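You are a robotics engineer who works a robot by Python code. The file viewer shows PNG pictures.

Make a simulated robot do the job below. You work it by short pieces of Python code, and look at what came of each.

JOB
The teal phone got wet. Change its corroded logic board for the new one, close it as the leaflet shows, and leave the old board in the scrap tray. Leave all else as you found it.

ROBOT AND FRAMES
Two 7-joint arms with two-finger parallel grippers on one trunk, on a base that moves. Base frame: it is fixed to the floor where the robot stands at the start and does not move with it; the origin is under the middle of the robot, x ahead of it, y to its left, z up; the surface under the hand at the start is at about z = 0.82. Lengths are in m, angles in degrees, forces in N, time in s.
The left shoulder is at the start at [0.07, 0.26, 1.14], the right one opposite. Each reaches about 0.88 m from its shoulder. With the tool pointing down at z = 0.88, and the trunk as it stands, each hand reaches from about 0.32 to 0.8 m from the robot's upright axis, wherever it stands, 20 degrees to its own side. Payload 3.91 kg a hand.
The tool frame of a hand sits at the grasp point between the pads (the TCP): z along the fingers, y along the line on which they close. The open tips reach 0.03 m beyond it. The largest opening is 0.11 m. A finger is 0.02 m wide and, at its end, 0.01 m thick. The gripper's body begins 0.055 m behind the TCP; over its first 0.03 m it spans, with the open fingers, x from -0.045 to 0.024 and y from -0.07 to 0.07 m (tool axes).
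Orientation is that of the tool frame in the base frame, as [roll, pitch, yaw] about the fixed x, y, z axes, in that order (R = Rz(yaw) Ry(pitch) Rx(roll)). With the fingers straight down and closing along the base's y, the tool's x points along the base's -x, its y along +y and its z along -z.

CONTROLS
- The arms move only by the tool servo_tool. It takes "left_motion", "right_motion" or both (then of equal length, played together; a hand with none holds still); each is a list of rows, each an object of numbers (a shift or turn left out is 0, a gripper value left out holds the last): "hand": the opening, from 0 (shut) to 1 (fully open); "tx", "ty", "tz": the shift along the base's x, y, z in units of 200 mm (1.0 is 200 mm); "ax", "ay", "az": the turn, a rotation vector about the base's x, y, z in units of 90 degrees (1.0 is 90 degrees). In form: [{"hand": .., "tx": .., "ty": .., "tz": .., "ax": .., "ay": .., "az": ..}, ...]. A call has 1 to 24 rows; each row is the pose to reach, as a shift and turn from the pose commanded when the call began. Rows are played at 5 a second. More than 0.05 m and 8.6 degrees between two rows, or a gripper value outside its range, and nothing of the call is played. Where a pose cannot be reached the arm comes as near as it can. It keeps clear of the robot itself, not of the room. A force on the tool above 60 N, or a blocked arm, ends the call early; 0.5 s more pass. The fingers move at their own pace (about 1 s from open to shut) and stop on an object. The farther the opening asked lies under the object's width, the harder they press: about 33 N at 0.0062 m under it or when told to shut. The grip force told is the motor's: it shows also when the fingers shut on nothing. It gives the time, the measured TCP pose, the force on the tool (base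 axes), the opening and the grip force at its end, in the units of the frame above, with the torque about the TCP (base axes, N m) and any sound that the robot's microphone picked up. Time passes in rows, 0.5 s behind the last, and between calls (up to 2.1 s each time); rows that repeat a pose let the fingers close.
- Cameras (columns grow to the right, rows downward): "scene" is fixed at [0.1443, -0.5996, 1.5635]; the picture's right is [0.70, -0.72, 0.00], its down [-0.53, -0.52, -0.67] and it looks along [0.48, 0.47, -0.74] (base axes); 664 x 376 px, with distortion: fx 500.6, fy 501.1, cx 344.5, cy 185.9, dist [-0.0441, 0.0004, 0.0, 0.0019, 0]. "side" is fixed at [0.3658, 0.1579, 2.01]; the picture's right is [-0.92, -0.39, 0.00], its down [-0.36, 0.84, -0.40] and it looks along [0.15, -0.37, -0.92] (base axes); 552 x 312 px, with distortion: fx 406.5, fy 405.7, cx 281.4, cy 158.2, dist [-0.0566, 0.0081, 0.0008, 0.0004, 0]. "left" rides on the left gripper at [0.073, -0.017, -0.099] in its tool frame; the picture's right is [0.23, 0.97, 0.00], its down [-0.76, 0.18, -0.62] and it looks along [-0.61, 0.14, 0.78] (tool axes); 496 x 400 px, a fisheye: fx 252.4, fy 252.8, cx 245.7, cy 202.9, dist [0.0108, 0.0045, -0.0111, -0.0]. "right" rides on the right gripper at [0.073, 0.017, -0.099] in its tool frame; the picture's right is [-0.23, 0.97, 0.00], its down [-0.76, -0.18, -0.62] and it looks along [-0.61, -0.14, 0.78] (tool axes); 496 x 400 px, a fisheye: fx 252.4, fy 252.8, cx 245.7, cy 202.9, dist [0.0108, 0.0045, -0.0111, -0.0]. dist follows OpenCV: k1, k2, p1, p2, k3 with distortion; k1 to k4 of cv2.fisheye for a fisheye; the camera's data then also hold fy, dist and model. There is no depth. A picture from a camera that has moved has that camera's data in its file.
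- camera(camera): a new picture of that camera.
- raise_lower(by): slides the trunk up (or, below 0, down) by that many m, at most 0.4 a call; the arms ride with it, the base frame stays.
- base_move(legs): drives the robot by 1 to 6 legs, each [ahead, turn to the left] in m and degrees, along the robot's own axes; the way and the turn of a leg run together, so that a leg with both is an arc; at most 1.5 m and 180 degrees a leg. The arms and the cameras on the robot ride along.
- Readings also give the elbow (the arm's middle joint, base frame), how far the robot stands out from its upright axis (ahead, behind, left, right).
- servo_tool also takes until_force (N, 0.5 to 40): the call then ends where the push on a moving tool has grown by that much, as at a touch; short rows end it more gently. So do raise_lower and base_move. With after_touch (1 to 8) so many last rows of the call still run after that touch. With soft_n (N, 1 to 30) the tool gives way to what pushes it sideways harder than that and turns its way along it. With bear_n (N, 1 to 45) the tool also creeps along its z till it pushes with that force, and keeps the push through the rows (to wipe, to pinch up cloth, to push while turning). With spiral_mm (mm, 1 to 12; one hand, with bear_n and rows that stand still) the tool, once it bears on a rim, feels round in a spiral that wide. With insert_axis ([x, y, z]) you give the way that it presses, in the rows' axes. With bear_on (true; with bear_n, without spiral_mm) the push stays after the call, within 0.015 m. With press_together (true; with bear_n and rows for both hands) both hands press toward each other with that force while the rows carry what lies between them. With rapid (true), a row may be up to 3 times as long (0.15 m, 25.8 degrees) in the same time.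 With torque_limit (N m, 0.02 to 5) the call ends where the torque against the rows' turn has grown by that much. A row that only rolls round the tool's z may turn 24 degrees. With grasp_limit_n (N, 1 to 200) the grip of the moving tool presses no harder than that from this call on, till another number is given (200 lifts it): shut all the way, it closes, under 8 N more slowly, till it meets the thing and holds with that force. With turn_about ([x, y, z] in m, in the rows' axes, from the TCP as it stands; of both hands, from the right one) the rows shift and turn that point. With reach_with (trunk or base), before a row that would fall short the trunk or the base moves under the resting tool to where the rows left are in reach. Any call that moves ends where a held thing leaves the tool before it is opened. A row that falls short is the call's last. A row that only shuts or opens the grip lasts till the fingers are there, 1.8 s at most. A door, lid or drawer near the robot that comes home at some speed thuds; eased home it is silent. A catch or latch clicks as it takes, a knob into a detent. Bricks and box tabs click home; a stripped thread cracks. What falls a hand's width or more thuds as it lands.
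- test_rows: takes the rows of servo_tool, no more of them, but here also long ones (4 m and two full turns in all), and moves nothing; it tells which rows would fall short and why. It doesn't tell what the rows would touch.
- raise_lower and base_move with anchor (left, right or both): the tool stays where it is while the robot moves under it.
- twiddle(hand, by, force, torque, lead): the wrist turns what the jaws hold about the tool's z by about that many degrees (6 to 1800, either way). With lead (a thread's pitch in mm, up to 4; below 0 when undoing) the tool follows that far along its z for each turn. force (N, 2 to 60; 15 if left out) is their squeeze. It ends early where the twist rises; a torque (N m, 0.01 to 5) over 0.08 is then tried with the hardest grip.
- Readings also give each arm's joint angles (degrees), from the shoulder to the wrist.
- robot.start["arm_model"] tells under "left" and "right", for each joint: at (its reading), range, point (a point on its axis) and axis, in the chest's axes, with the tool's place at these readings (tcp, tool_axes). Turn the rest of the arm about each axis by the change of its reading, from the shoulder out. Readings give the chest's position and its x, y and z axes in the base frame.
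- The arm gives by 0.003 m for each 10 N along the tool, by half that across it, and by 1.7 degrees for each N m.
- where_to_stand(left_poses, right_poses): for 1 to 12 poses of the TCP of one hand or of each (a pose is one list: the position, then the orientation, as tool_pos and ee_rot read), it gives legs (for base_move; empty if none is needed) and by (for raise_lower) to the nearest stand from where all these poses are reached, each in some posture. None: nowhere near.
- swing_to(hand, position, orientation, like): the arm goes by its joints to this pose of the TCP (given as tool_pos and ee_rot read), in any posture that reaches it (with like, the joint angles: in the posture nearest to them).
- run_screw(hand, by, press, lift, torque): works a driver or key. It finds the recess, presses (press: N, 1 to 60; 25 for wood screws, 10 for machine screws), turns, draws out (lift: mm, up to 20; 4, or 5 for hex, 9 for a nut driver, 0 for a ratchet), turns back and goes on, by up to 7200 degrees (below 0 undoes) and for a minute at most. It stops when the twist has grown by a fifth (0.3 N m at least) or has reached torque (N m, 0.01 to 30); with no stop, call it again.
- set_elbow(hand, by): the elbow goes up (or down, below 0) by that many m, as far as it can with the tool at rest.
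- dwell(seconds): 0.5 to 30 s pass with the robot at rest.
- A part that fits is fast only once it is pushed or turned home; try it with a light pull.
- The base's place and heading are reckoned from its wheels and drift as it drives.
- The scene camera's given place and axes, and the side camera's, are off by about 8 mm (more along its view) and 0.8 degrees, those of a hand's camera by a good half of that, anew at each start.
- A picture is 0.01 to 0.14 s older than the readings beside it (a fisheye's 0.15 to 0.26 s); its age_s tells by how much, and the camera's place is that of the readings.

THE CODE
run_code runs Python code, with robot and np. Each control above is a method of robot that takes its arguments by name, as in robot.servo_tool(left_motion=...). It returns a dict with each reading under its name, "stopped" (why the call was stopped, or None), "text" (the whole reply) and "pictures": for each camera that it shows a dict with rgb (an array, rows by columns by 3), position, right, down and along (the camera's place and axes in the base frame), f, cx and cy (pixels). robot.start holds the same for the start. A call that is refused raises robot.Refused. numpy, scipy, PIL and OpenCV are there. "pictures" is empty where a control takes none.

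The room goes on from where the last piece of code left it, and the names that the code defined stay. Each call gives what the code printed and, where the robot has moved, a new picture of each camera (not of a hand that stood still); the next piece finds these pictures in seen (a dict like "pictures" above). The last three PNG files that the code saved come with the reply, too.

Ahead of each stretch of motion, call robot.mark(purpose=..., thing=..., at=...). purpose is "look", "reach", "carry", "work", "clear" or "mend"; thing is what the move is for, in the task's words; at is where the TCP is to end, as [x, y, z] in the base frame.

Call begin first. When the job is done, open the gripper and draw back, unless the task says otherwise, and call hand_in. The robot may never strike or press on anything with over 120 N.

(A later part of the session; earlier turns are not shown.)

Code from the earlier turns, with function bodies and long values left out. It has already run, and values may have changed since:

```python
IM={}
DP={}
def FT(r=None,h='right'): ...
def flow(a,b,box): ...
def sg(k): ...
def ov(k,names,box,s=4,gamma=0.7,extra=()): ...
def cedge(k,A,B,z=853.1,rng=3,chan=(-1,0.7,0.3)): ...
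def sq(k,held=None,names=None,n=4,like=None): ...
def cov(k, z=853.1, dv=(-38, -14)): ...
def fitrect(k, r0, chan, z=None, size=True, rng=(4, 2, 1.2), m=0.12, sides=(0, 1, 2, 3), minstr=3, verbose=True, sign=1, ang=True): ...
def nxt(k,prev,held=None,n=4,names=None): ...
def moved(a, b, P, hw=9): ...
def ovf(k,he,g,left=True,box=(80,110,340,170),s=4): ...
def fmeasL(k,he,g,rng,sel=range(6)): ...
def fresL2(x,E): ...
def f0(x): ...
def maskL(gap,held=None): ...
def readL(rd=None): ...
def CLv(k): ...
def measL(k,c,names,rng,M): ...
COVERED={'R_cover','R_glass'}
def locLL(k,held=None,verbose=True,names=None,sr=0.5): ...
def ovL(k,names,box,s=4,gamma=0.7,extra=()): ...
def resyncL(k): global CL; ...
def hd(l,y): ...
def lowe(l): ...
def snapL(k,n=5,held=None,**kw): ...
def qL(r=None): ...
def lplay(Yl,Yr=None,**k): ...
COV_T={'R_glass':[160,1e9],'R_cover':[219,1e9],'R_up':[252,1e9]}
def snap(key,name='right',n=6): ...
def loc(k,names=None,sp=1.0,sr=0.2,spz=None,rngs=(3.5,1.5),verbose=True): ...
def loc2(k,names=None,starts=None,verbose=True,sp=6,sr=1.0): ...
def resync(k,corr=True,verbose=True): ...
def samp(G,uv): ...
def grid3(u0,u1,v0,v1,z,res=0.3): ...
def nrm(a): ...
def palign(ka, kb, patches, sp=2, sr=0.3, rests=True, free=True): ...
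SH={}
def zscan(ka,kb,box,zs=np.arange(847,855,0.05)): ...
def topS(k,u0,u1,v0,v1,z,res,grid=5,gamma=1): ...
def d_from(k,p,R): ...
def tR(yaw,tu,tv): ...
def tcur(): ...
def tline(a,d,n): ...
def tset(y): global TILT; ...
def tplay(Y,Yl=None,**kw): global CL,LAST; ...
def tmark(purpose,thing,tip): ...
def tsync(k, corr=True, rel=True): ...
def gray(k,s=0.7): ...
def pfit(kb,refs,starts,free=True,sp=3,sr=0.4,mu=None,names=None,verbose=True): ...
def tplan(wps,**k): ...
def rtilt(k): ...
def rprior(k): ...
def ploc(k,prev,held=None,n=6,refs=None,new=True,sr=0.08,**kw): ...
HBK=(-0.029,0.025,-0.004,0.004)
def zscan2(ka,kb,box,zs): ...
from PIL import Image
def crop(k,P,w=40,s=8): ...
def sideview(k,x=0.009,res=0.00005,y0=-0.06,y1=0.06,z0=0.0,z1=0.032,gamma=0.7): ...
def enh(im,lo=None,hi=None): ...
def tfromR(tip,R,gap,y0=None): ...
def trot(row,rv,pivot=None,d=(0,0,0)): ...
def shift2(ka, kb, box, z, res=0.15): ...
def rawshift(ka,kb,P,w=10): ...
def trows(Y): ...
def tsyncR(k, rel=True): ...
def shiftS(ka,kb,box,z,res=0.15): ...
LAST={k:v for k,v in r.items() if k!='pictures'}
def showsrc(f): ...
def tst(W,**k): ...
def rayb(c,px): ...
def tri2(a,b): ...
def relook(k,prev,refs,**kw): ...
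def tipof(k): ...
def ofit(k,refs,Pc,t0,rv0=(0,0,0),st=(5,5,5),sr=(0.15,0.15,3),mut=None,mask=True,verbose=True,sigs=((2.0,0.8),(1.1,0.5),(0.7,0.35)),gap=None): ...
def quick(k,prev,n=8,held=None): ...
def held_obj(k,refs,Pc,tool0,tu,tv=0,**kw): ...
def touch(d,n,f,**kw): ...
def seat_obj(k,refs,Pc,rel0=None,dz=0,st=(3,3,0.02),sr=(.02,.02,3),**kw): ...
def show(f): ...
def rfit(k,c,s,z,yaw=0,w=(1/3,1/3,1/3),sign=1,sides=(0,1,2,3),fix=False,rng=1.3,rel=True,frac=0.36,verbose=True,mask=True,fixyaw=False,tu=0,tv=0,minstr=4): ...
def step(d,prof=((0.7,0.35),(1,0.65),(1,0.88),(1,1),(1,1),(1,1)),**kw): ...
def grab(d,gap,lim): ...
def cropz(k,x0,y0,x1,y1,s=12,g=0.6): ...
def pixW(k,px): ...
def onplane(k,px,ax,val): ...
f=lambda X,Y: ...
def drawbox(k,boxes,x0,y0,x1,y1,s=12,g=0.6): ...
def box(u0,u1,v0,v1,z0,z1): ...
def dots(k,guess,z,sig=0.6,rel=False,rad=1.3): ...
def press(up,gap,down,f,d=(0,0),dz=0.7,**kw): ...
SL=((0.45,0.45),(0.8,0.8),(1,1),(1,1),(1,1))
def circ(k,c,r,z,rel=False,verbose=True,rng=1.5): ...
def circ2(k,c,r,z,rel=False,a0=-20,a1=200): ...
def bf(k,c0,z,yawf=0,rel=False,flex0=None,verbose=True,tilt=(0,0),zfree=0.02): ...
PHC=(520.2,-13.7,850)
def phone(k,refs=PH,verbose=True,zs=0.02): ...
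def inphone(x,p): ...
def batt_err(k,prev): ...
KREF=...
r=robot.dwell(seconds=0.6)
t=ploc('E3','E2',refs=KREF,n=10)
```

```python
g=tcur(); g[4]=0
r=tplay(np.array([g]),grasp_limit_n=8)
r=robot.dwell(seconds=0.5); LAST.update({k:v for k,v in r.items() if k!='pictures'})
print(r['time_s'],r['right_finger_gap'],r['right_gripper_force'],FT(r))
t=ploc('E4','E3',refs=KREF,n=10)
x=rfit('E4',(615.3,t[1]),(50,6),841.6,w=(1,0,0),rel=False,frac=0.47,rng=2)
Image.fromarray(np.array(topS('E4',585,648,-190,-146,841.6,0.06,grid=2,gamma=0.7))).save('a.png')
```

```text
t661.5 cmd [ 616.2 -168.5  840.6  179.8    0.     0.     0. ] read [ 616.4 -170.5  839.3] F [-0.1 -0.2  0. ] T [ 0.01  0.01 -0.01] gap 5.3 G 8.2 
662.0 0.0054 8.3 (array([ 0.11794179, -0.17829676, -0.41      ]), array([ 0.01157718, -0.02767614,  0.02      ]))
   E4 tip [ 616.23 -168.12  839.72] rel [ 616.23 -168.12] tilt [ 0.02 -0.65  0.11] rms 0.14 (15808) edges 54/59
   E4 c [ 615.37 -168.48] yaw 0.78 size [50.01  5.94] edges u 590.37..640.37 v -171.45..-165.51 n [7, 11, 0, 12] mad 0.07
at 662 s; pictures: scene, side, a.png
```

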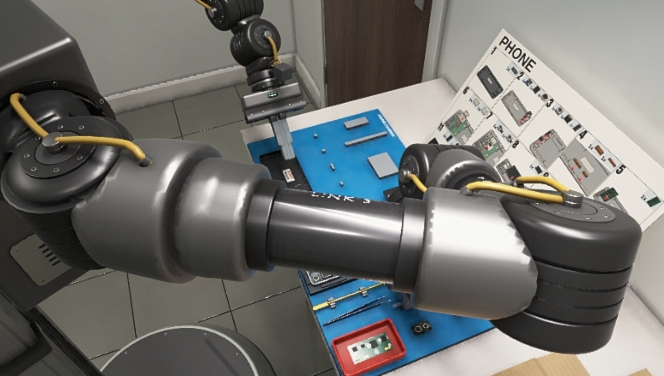

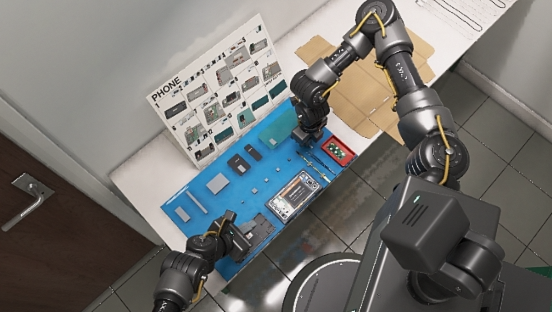

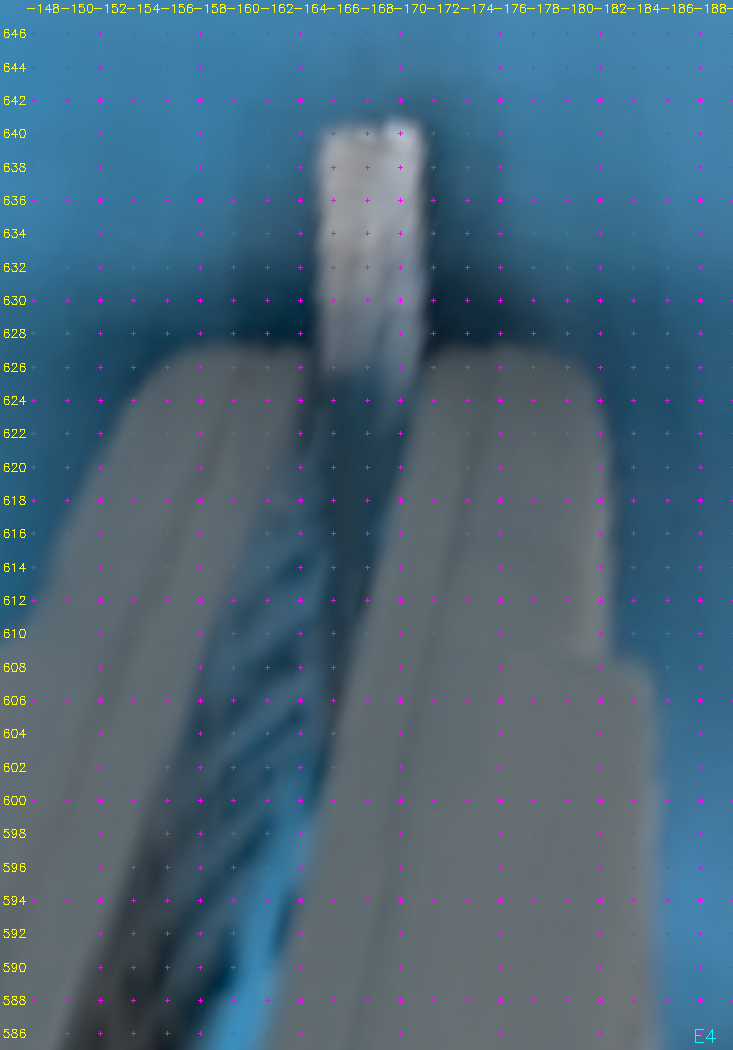

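```python
COV_T['R_brk'][1]=662.4; COVERED.discard('R_brk')
tmark('carry','the bracket to its seat over the two plugs',[527.6,21.5,850.5])
c=tcur()
Y0=np.array([c+[0,0,dz,0,0,0,0] for dz in (2,7)])
W=[[613,-162,860,179.8,0,0,0],[582,-80,870,179.8,0,0,0],[540,6,865,179.8,0,0,0],[530.5,19,857,179.8,0,0,0]]
Y=np.vstack([Y0,tplan(W,vmax=25,hold=2,start=Y0[-1])]); print(len(Y))
r=tplay(Y)
REFY=[('t19',(521,532,-50,3,850.05)),('t19',(504,519,-54,7,850.05)),('B8_',(529,553,-84,-72.5,848.2)),('B8_',(507,523,-82,-69,850.1)),('B8_',(491,501,-82,-71,850.3)),('B8_',(532,542,50,58,849.9)),('B8_',(538,553,29,45,849.85))]
REFY=REFY[2:]+[('C7',(513,529,49,58,849.9))]
t=ploc('E5','C4',held=HBK,refs=REFY); xp=phone('E5')
def brk(k,t,xp):
    x=rfit(k,t[:2]+[-0.9,-0.1],(50,6),t[2]+1.9,yaw=tcur()[3]-180,w=(1,0,0),rel=False,frac=0.47,rng=1.5,fix=True,fixyaw=True)
    print('     bracket',inphone(xp,np.r_[x[:2],850])[:2].round(2),'by tip',inphone(xp,np.r_[t[:2]+[-0.9,-0.1],850])[:2].round(2),'hand yaw rel %.2f'%(tcur()[3]-180+DP[k][5]-xp[5]))
brk('E5',t,xp)
Image.fromarray(np.array(topS('E5',495,562,0,50,t[2]+1.9,0.07,grid=2,gamma=0.7))).save('a.png')
```

```text
14
t665.1 cmd [530.5  19.  857.  179.8   0.    0.    0. ] read [528.4  19.3 857.2] F [-0.5  0.3 -0.4] T [-0.01 -0.01  0.03] gap 5.4 G 7.8 
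   E5 tip [529.98  18.1  856.93] rel [530.1   17.36] tilt [ 0.08 -0.64  0.18] rms 0.30 (5977) edges 85/99
   E5 phone shift [-0.18  0.76] z 850.00 yaw 0.03 SH [-0.11  0.74]
   E5 c [529.23  18.11] yaw -0.20 size [50.  6.] edges u 504.23..554.23 v 15.11..21.11 n [7, 2, 0, 12] mad 0.05
     bracket [529.43  17.34] by tip [529.28  17.23] hand yaw rel -0.05
at 665 s; pictures: scene, right, side, a.png
```

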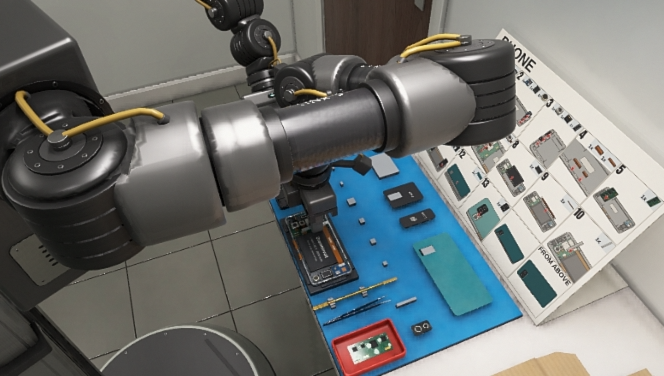

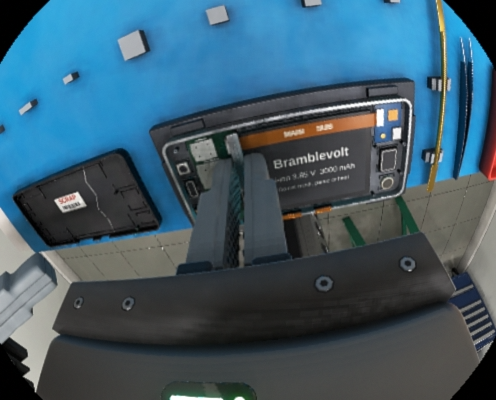

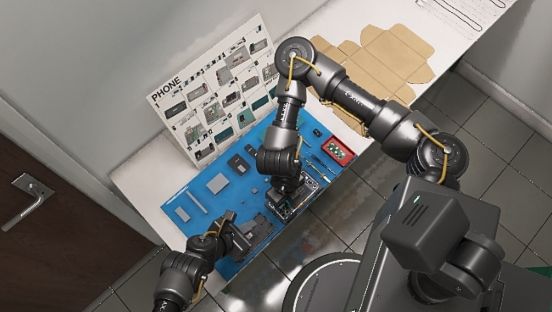

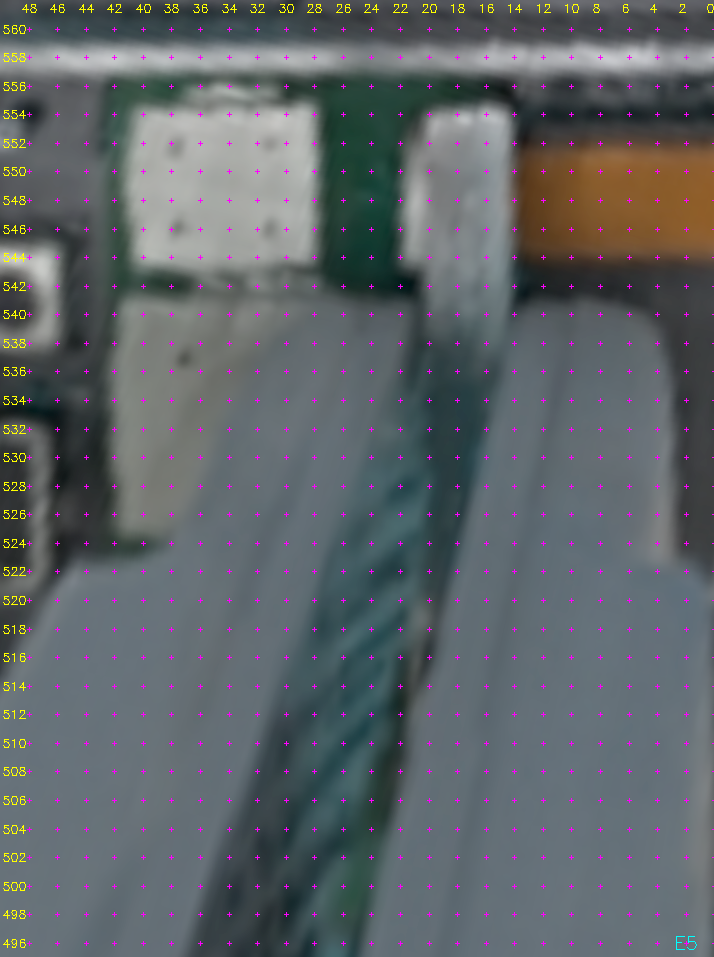

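```python
r=step([-1.6,2.7,-4.0],prof=SL)
REFZ=REFY+[('E5',(521,532,-50,-3,850.05)),('E5',(504,519,-54,-10,850.05)),('E5',(539,551,-60,0,850.65))]
t=ploc('E6','E5',held=HBK,refs=REFZ); xp=phone('E6'); brk('E6',t,xp)
```

```text
t666.1 cmd [528.9  21.7 853.  179.8   0.    0.    0. ] read [528.3  20.8 852.7] F [-0.4  0.1  0.1] T [ 0.   -0.03 -0.01] gap 5.4 G 8.1 
   E6 tip [529.29  20.27 853.06] rel [529.31  19.55] tilt [ 0.07 -0.66  0.23] rms 0.23 (17751) edges 74/86
   E6 phone shift [-0.13  0.73] z 850.00 yaw 0.06 SH [-0.02  0.72]
   E6 c [528.54  20.31] yaw -0.20 size [50.  6.] edges u 503.54..553.54 v 17.31..23.31 n [7, 11, 0, 12] mad 0.05
     bracket [528.71  19.57] by tip [528.55  19.44] hand yaw rel -0.03
at 666 s; pictures: scene, right, side
```

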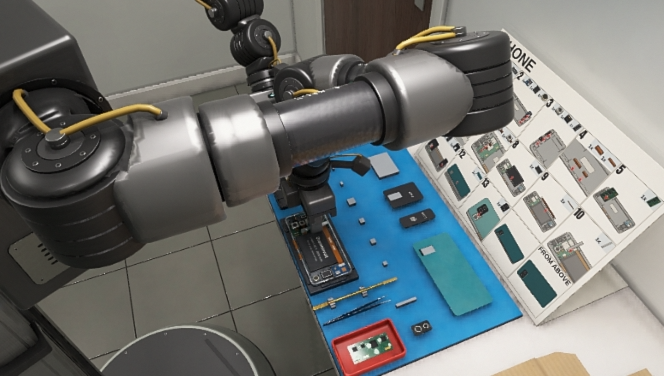

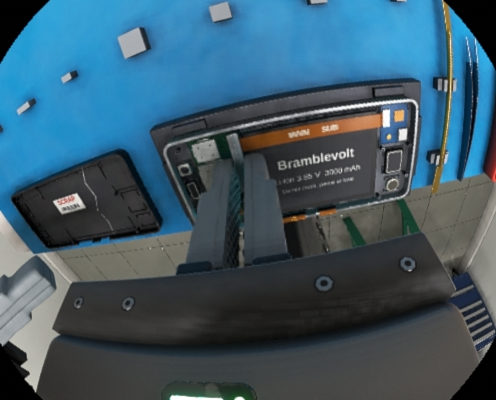

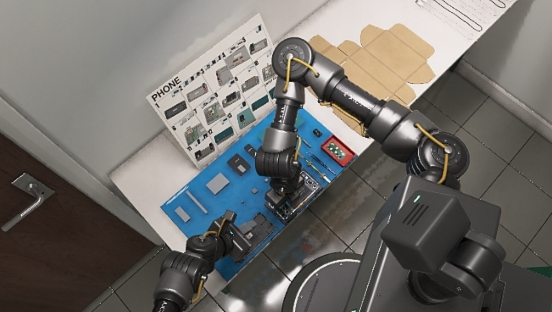

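```python
r=step([-1.9,1.75,-2.2],prof=((0.6,0.4),(1,0.75),(1,1),(1,1),(1,1)))
t=ploc('E7','E6',held=HBK,refs=REFZ); xp=phone('E7'); brk('E7',t,xp)
```

```text
t667.3 cmd [527.   23.4 850.8 179.8   0.    0.    0. ] read [526.1  24.4 849.6] F [-0.3 -0.1 -0.2] T [-0.   -0.02  0.01] gap 5.4 G 8.1 
   E7 tip [527.07  23.09 851.19] rel [527.02  22.35] tilt [ 0.06 -0.62  0.26] rms 0.23 (17502) edges 66/79
   E7 phone shift [-0.08  0.76] z 850.00 yaw 0.08 SH [0.05 0.75]
   E7 c [526.29  22.56] yaw -0.20 size [50.  6.] edges u 501.29..551.29 v 19.56..25.57 n [7, 11, 0, 11] mad 0.48
     bracket [526.42  21.79] by tip [526.3   22.22] hand yaw rel -0.02
at 667 s; pictures: scene, right, side
```

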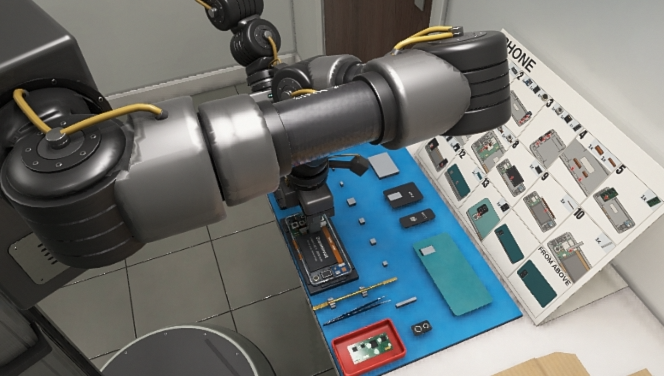

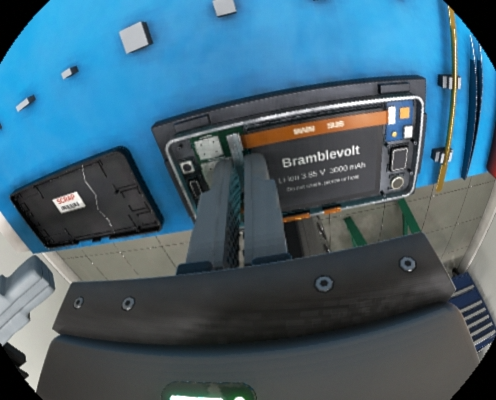

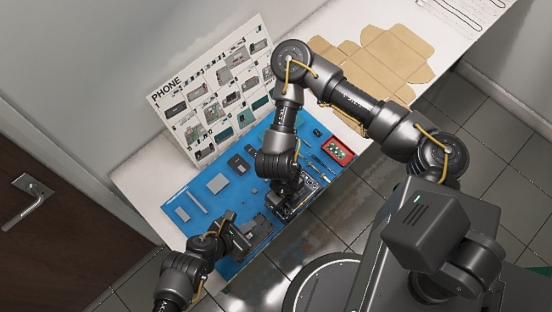

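```python
r=step([0.2,-0.65,-0.5],prof=((1,1),(1,1),(1,1)))
t=ploc('E8','E7',held=HBK,refs=REFZ); xp=phone('E8'); brk('E8',t,xp)
```

```text
t668.0 cmd [527.2  22.8 850.3 179.8   0.    0.    0. ] read [528.3  21.5 849.2] F [0.1 0.4 0.1] T [ 0.01 -0.03  0.  ] gap 5.4 G 7.6 
   E8 tip [528.    21.77 850.9 ] rel [527.97  21.05] tilt [ 0.09 -0.61  0.23] rms 0.22 (17571) edges 70/82
   E8 phone shift [-0.09  0.72] z 850.00 yaw 0.08 SH [0.03 0.71]
   E8 c [527.24  21.79] yaw -0.20 size [50.  6.] edges u 502.24..552.24 v 18.79..24.79 n [7, 11, 0, 12] mad 0.05
     bracket [527.38  21.07] by tip [527.24  20.94] hand yaw rel -0.04
at 668 s; pictures: scene, side
```

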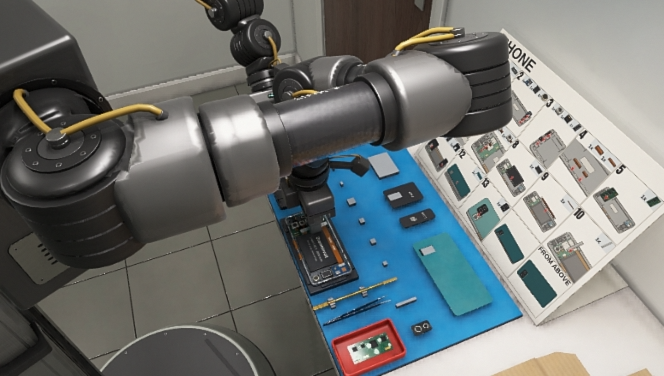

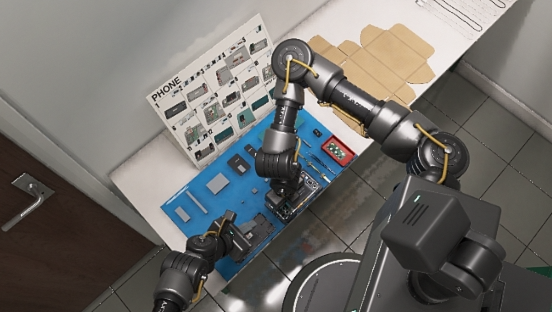

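```python
r=step([-0.35,0.25,-0.3],prof=((1,1),(1,1),(1,1)))
t=ploc('E9','E8',held=HBK,refs=REFZ); xp=phone('E9'); brk('E9',t,xp)
```

```text
t668.7 cmd [526.8  23.  850.  179.8   0.    0.    0. ] read [528.2  21.7 849.2] F [-0.5  0.2 -0.7] T [0.   0.02 0.02] gap 5.4 G 8.1 
   E9 tip [527.89  21.76 850.88] rel [527.86  21.04] tilt [ 0.07 -0.6   0.25] rms 0.22 (17577) edges 70/82
   E9 phone shift [-0.08  0.74] z 850.00 yaw 0.08 SH [0.03 0.72]
   E9 c [527.14  21.77] yaw -0.20 size [50.  6.] edges u 502.14..552.14 v 18.78..24.77 n [7, 11, 0, 12] mad 0.05
     bracket [527.27  21.02] by tip [527.12  20.9 ] hand yaw rel -0.03
at 669 s; pictures: scene, side
```

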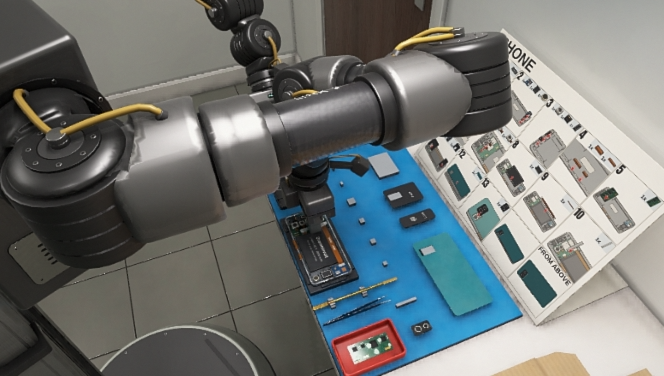

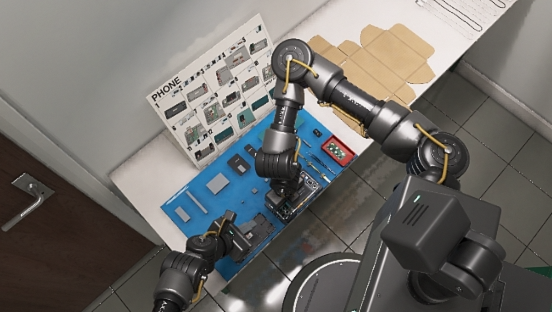

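```python
c=tcur()
Y=np.array([[526.2,24.3,850.3,179.8,0,0,0],[526.2,24.3,850.3,179.8,0,0,0],[526.6,23.3,850.1,179.8,0,0,0],[526.6,23.3,850.1,179.8,0,0,0],[526.6,23.3,850.1,179.8,0,0,0]])
r=tplay(Y)
t=ploc('E10','E9',held=HBK,refs=REFZ); xp=phone('E10'); brk('E10',t,xp)
```

```text
t669.8 cmd [526.6  23.3 850.1 179.8   0.    0.    0. ] read [527.2  23.1 850.3] F [-0.  -0.5  0.2] T [0.01 0.   0.02] gap 5.4 G 8.7 
   E10 tip [526.95  22.52 850.52] rel [526.93  21.8 ] tilt [ 0.04 -0.63  0.26] rms 0.22 (17562) edges 68/80
   E10 phone shift [-0.11  0.75] z 850.00 yaw 0.10 SH [0.01 0.72]
   E10 c [526.15  22.45] yaw -0.20 size [50.  6.] edges u 501.15..551.15 v 19.45..25.45 n [7, 11, 0, 12] mad 0.09
     bracket [526.31  21.69] by tip [526.21  21.66] hand yaw rel -0.04
at 670 s; pictures: scene, side
```

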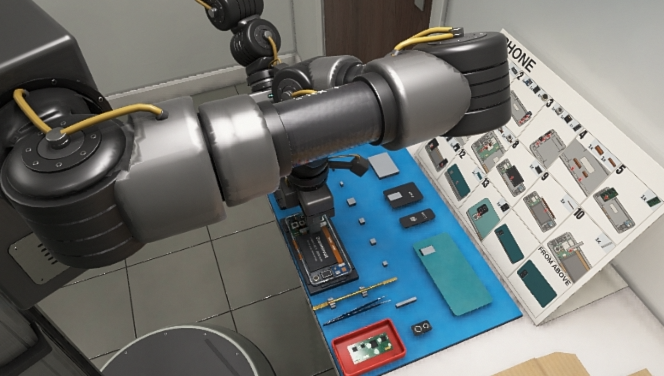

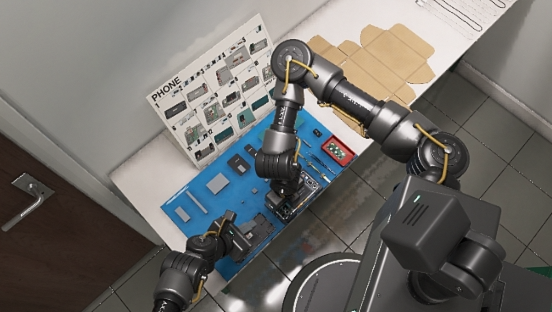

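```python
r=step([0.35,-0.25,0],prof=((1,1),(1,1),(1,1)))
t=ploc('E11','E10',held=HBK,refs=REFZ); xp=phone('E11'); brk('E11',t,xp)
```

```text
t670.5 cmd [527.   23.  850.1 179.8   0.    0.    0. ] read [527.2  23.2 850.4] F [-0.4 -0.1 -0.1] T [-0.02  0.01  0.01] gap 5.4 G 8.0 
   E11 tip [527.06  22.53 850.56] rel [527.07  21.78] tilt [ 0.04 -0.63  0.23] rms 0.22 (17554) edges 68/80
   E11 phone shift [-0.1   0.78] z 850.00 yaw 0.10 SH [-0.01  0.75]
   E11 c [526.28  22.46] yaw -0.20 size [50.  6.] edges u 501.28..551.28 v 19.46..25.46 n [7, 11, 0, 12] mad 0.08
     bracket [526.45  21.67] by tip [526.32  21.64] hand yaw rel -0.07
at 671 s; pictures: scene, side
```

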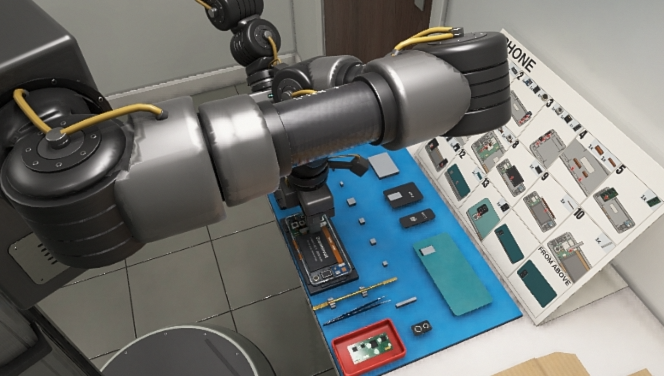

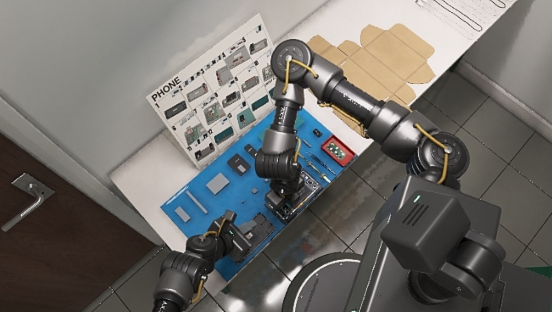

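```python
c=tcur(); g=c.copy(); g[4]=9
r=tplay(np.array([g,g,g+[0,0,1.0,0,0,0,0],g+[0,0,2.5,0,0,0,0],g+[0,0,2.5,0,0,0,0],g+[0,0,2.5,0,0,0,0]]),grasp_limit_n=200)
t=ploc('E12','E11',refs=REFZ,n=10); xp=phone('E12')
x=rfit('E12',np.array([526.5,21.6])+xp[:2]-PHC[:2],(50,6),850.15,w=(1,0,0),rel=False,frac=0.47,rng=1.5,fix=True)
print(inphone(xp,np.r_[x[:2],850]).round(2),x[2]-xp[5])
Image.fromarray(np.hstack([np.array(topS(k,494,558,8,38,850.15,0.06,grid=2,gamma=0.7)) for k in ('E12','t9')])).save('a.png')
```

```text
t671.9 cmd [527.   23.  852.6 179.8   9.    0.    0. ] read [525.2  22.3 851.5] F [ 0.2  0.2 -0.1] T [ 0.01  0.   -0.04] gap 8.8 G 0.0 
   E12 tip [526.12  22.06 852.39] rel [526.08  21.33] tilt [ 0.09 -0.55  0.2 ] rms 0.23 (17939) edges 66/77
   E12 phone shift [-0.1   0.76] z 850.00 yaw 0.08 SH [0.04 0.73]
   E12 c [526.64  22.5 ] yaw 0.01 size [50.  6.] edges u 501.64..551.64 v 19.50..25.50 n [7, 16, 0, 16] mad 0.09
[526.79  21.73 850.  ] -0.07286185255195628
at 672 s; pictures: scene, right, side, a.png
```

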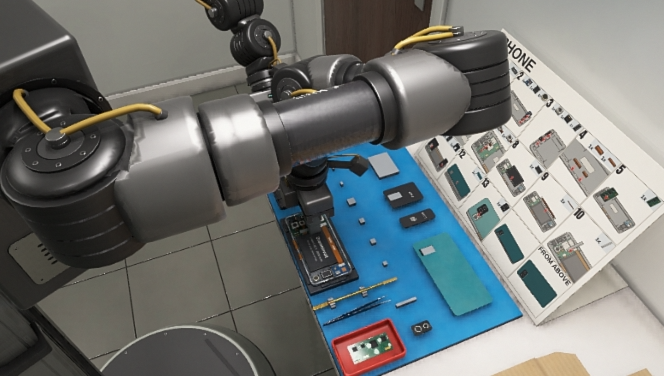

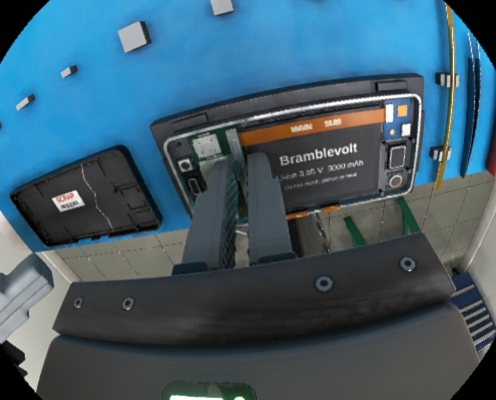

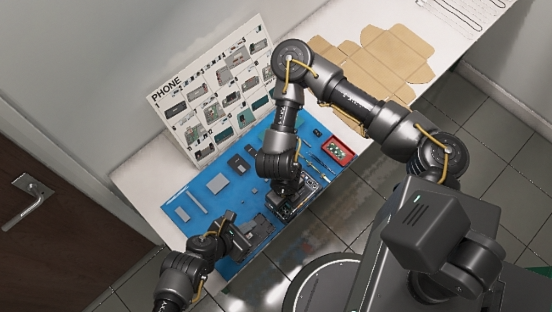

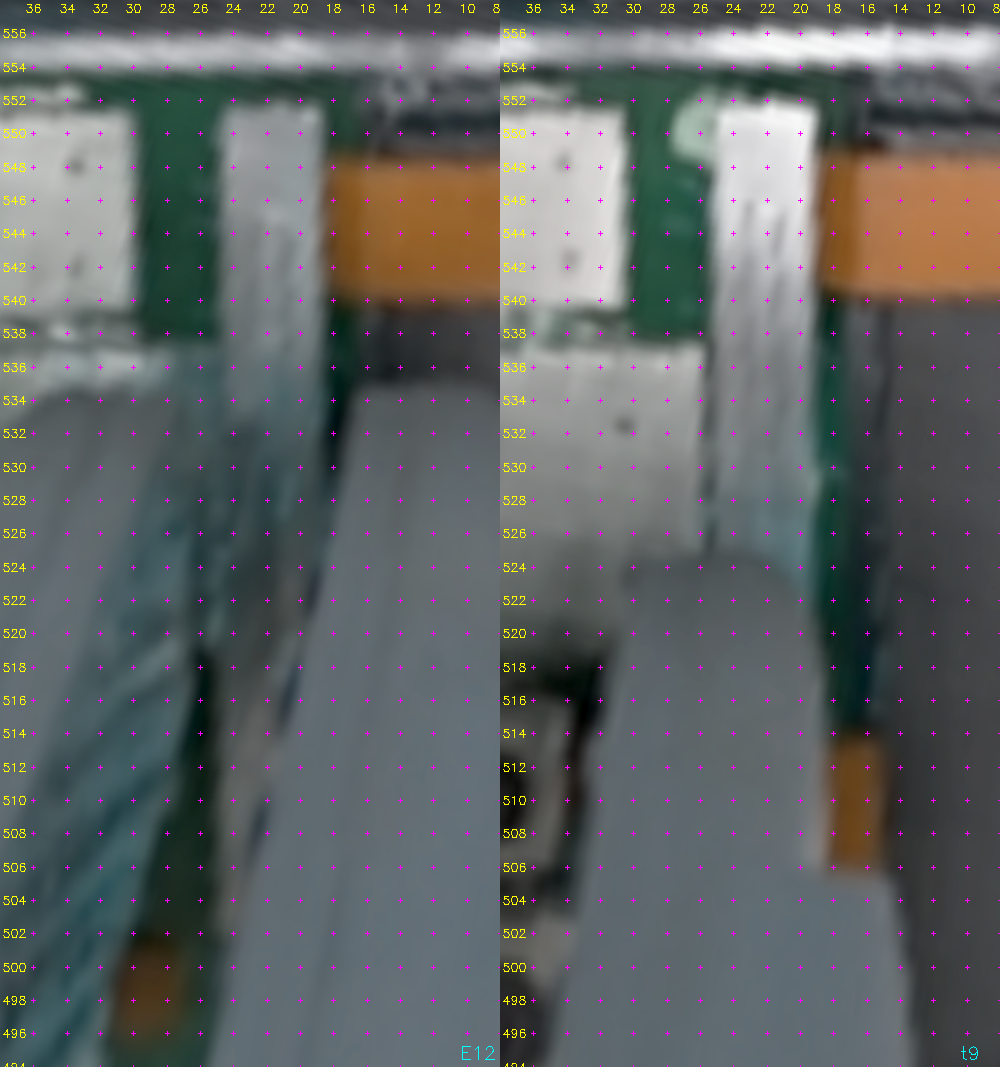

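```python
tmark('work','press the bracket home',[527,24.5,850.3])
c=tcur(); b=c+[0.5,3,0,0,0,0,0]; b[4]=0
r=tplay(np.array([b,b])); r=touch([0,0,-0.7],8,5)
t=ploc('E13','E12',refs=REFZ); tsync('E13',corr=False,rel=False)
```

```text
t672.5 cmd [527.4  26.  852.6 179.8   0.    0.    0. ] read [526.9  25.4 851.5] F [-0.4  0.4  0.4] T [-0.03 -0.01  0.  ] gap 0.1 G 25.2 
t674.4 cmd [527.4  26.  847.  179.8   0.    0.    0. ] read [527.1  24.3 852.3] F [-0.3  0.1  1.2] T [0.01 0.01 0.01] gap 0.1 G 25.8 HEARD snap
   > stopped in row 7 (right hand): the force on the tool changed by as much as was asked; the commanded pose now lies on the row's line, as far along as the tool got
STOPPED
   cmd now [527.45  26.05 848.19 179.8    0.     0.     0.  ]
   E13 tip [527.73  24.89 850.7 ] rel [527.68  24.13] tilt [ 0.04 -0.49  0.24] rms 0.25 (17779) edges 70/81
   sync [ 0.28 -1.16  2.51] corr [0. 0.]
at 674 s; pictures: scene, right, side
```

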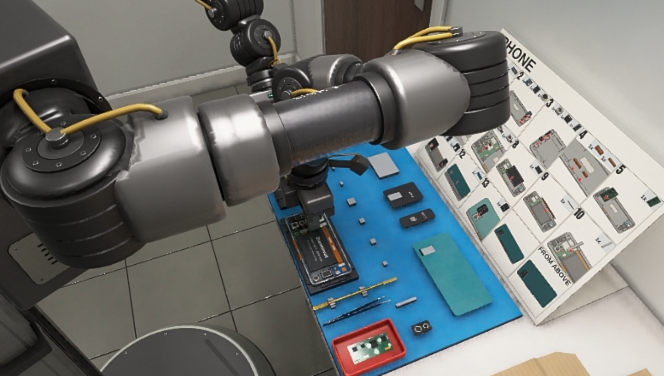

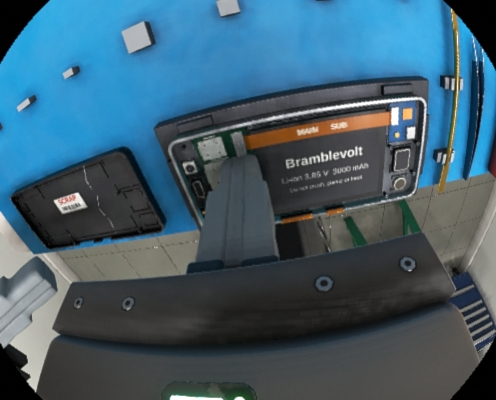

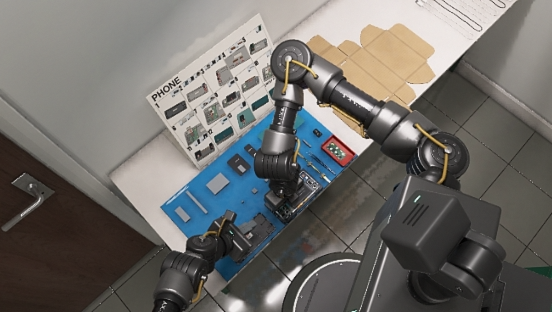

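```python
for k in IM:
    if k[0] in 'mnop' and k in DP and k[1:].isdigit(): print(k,tipof(k)[0].round(1),round(IM[k]['read']['right_finger_gap']*1000,1),IM[k]['read']['time_s'],SH.get(k),end=' | ')
```

```text
m0 [523.5 -13.5 854.7] 80.0 193.4 None | m1 [520.  -14.9 852.8] 79.9 195.9 None | m2 [519.8 -15.6 852.5] 80.0 197.7 None | m3 [520.1 -15.4 852. ] 73.1 199.6 None | m4 [521.1 -17.5 853.3] 61.2 200.8 None | m5 [521.6 -17.8 853.3] 0.3 204.0 None | n0 [567.7 -23.  853.8] 0.3 207.7 None | n1 [515.  -17.3 855.9] 76.9 212.5 None | n2 [514.3 -16.5 852.9] 76.9 213.5 None | n3 [514.5 -16.7 851.8] 76.9 214.4 None | n4 [514.4 -17.1 851.7] 71.3 215.8 None | n5 [514.3 -17.  857.4] 71.3 216.9 None | n7 [ 705.2 -142.6  830.1] 71.3 221.0 None | o0 [518.3  12.6 861.2] 84.3 224.9 None | o1 [521.8  -0.3 852.6] 62.8 226.6 None | o2 [520.6   0.1 850.3] 0.2 231.8 None | o3 [520.3   1.5 849.9] 0.2 232.7 None | o4 [520.5   3.  849.9] 0.2 233.8 None | o5 [520.4   3.1 850. ] 0.2 234.7 None | o6 [520.5   3.3 850. ] 0.2 235.6 None | o7 [520.6   3.3 850. ] 0.2 236.5 None | o8 [520.6   3.4 850.1] 0.2 237.4 None | o9 [521.1   3.2 851.5] 0.2 238.3 None | o10 [521.6   3.  850.2] 0.2 239.8 None | o11 [521.3   3.8 851.1] 0.2 240.9 None | o12 [521.2   4.  855.2] 0.2 242.0 None | o13 [520.9   4.4 857.4] 0.2 244.7 None | p0 [521.4 -50.3 855. ] 0.2 258.4 None | p1 [520.1 -52.  851. ] 0.2 259.5 None | p2 [520.2 -61.2 851.8] 0.2 261.4 None | p3 [520.  -61.1 886.5] 0.2 262.4 None | p4 [519.7 -51.9 853.3] 0.2 263.6 None | p5 [519.9 -54.2 850.4] 0.2 265.9 None | p6 [519.9 -55.2 851.9] 0.2 266.8 None | p7 [519.9 -71.9 854.8] 0.2 270.5 [ 0.03309199 -0.25995224] | p8 [520.8 -64.8 851.5] 0.2 273.7 None | p9 [519.  -51.1 853.5] 0.2 277.0 None | p10 [520.1 -55.5 852.8] 0.2 279.7 None | p11 [521.1 -77.  853. ] 0.2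 281.7 None | p12 [520.3 -57.2 851.7] 0.2 283.6 None | p13 [519.6 -55.2 852. ] 0.2 286.5 None | p14 [520.5 -77.7 856.9] 73.0 289.1 None | p15 [520.2 -77.4 856.9] 73.0 291.2 None | p16 [520.3 -77.2 857.1] 73.0 292.7 None | p17 [520.3 -77.  857.1] 73.0 294.2 None | p18 [520.6 -76.7 852.2] 71.7 295.3 None | p19 [520.7 -76.5 852.3] 66.8 297.1 None | p20 [521.6 -75.7 867.6] 66.8 299.7 None | p21 [710.5 -25.5 848.6] 66.8 301.9 None | p22 [712.2 -23.  840.6] 66.8 304.4 None |
at 674 s; pictures: none, as the robot has not moved
```

```python
print([k for k in IM if k[0] in 'nop'])
ims=[np.array(topS(k,480,562,-95,66,851.7,0.11,grid=5,gamma=0.55)) for k in ('o0','p0')]
Image.fromarray(np.vstack(ims)).save('a.png')
ims=[np.array(topS(k,480,562,-95,66,851.5,0.11,grid=5,gamma=0.6)) for k in ('D11','p7')]
Image.fromarray(np.vstack(ims)).save('b.png')
```

```text
['n0', 'n1', 'n2', 'n3', 'n4', 'n5', 'n6', 'n7', 'n8', 'o0', 'o1', 'o2', 'o3', 'o4', 'o5', 'o6', 'o7', 'o8', 'o9', 'o10', 'o11', 'o12', 'o13', 'p0', 'p1', 'p2', 'p3', 'p4', 'p5', 'p6', 'p7', 'p8', 'p9', 'p10', 'p11', 'p12', 'p13', 'p14', 'p15', 'p16', 'p17', 'p18', 'p19', 'p20', 'p21', 'p22', 'p23']
at 674 s; pictures: a.png, b.png
```

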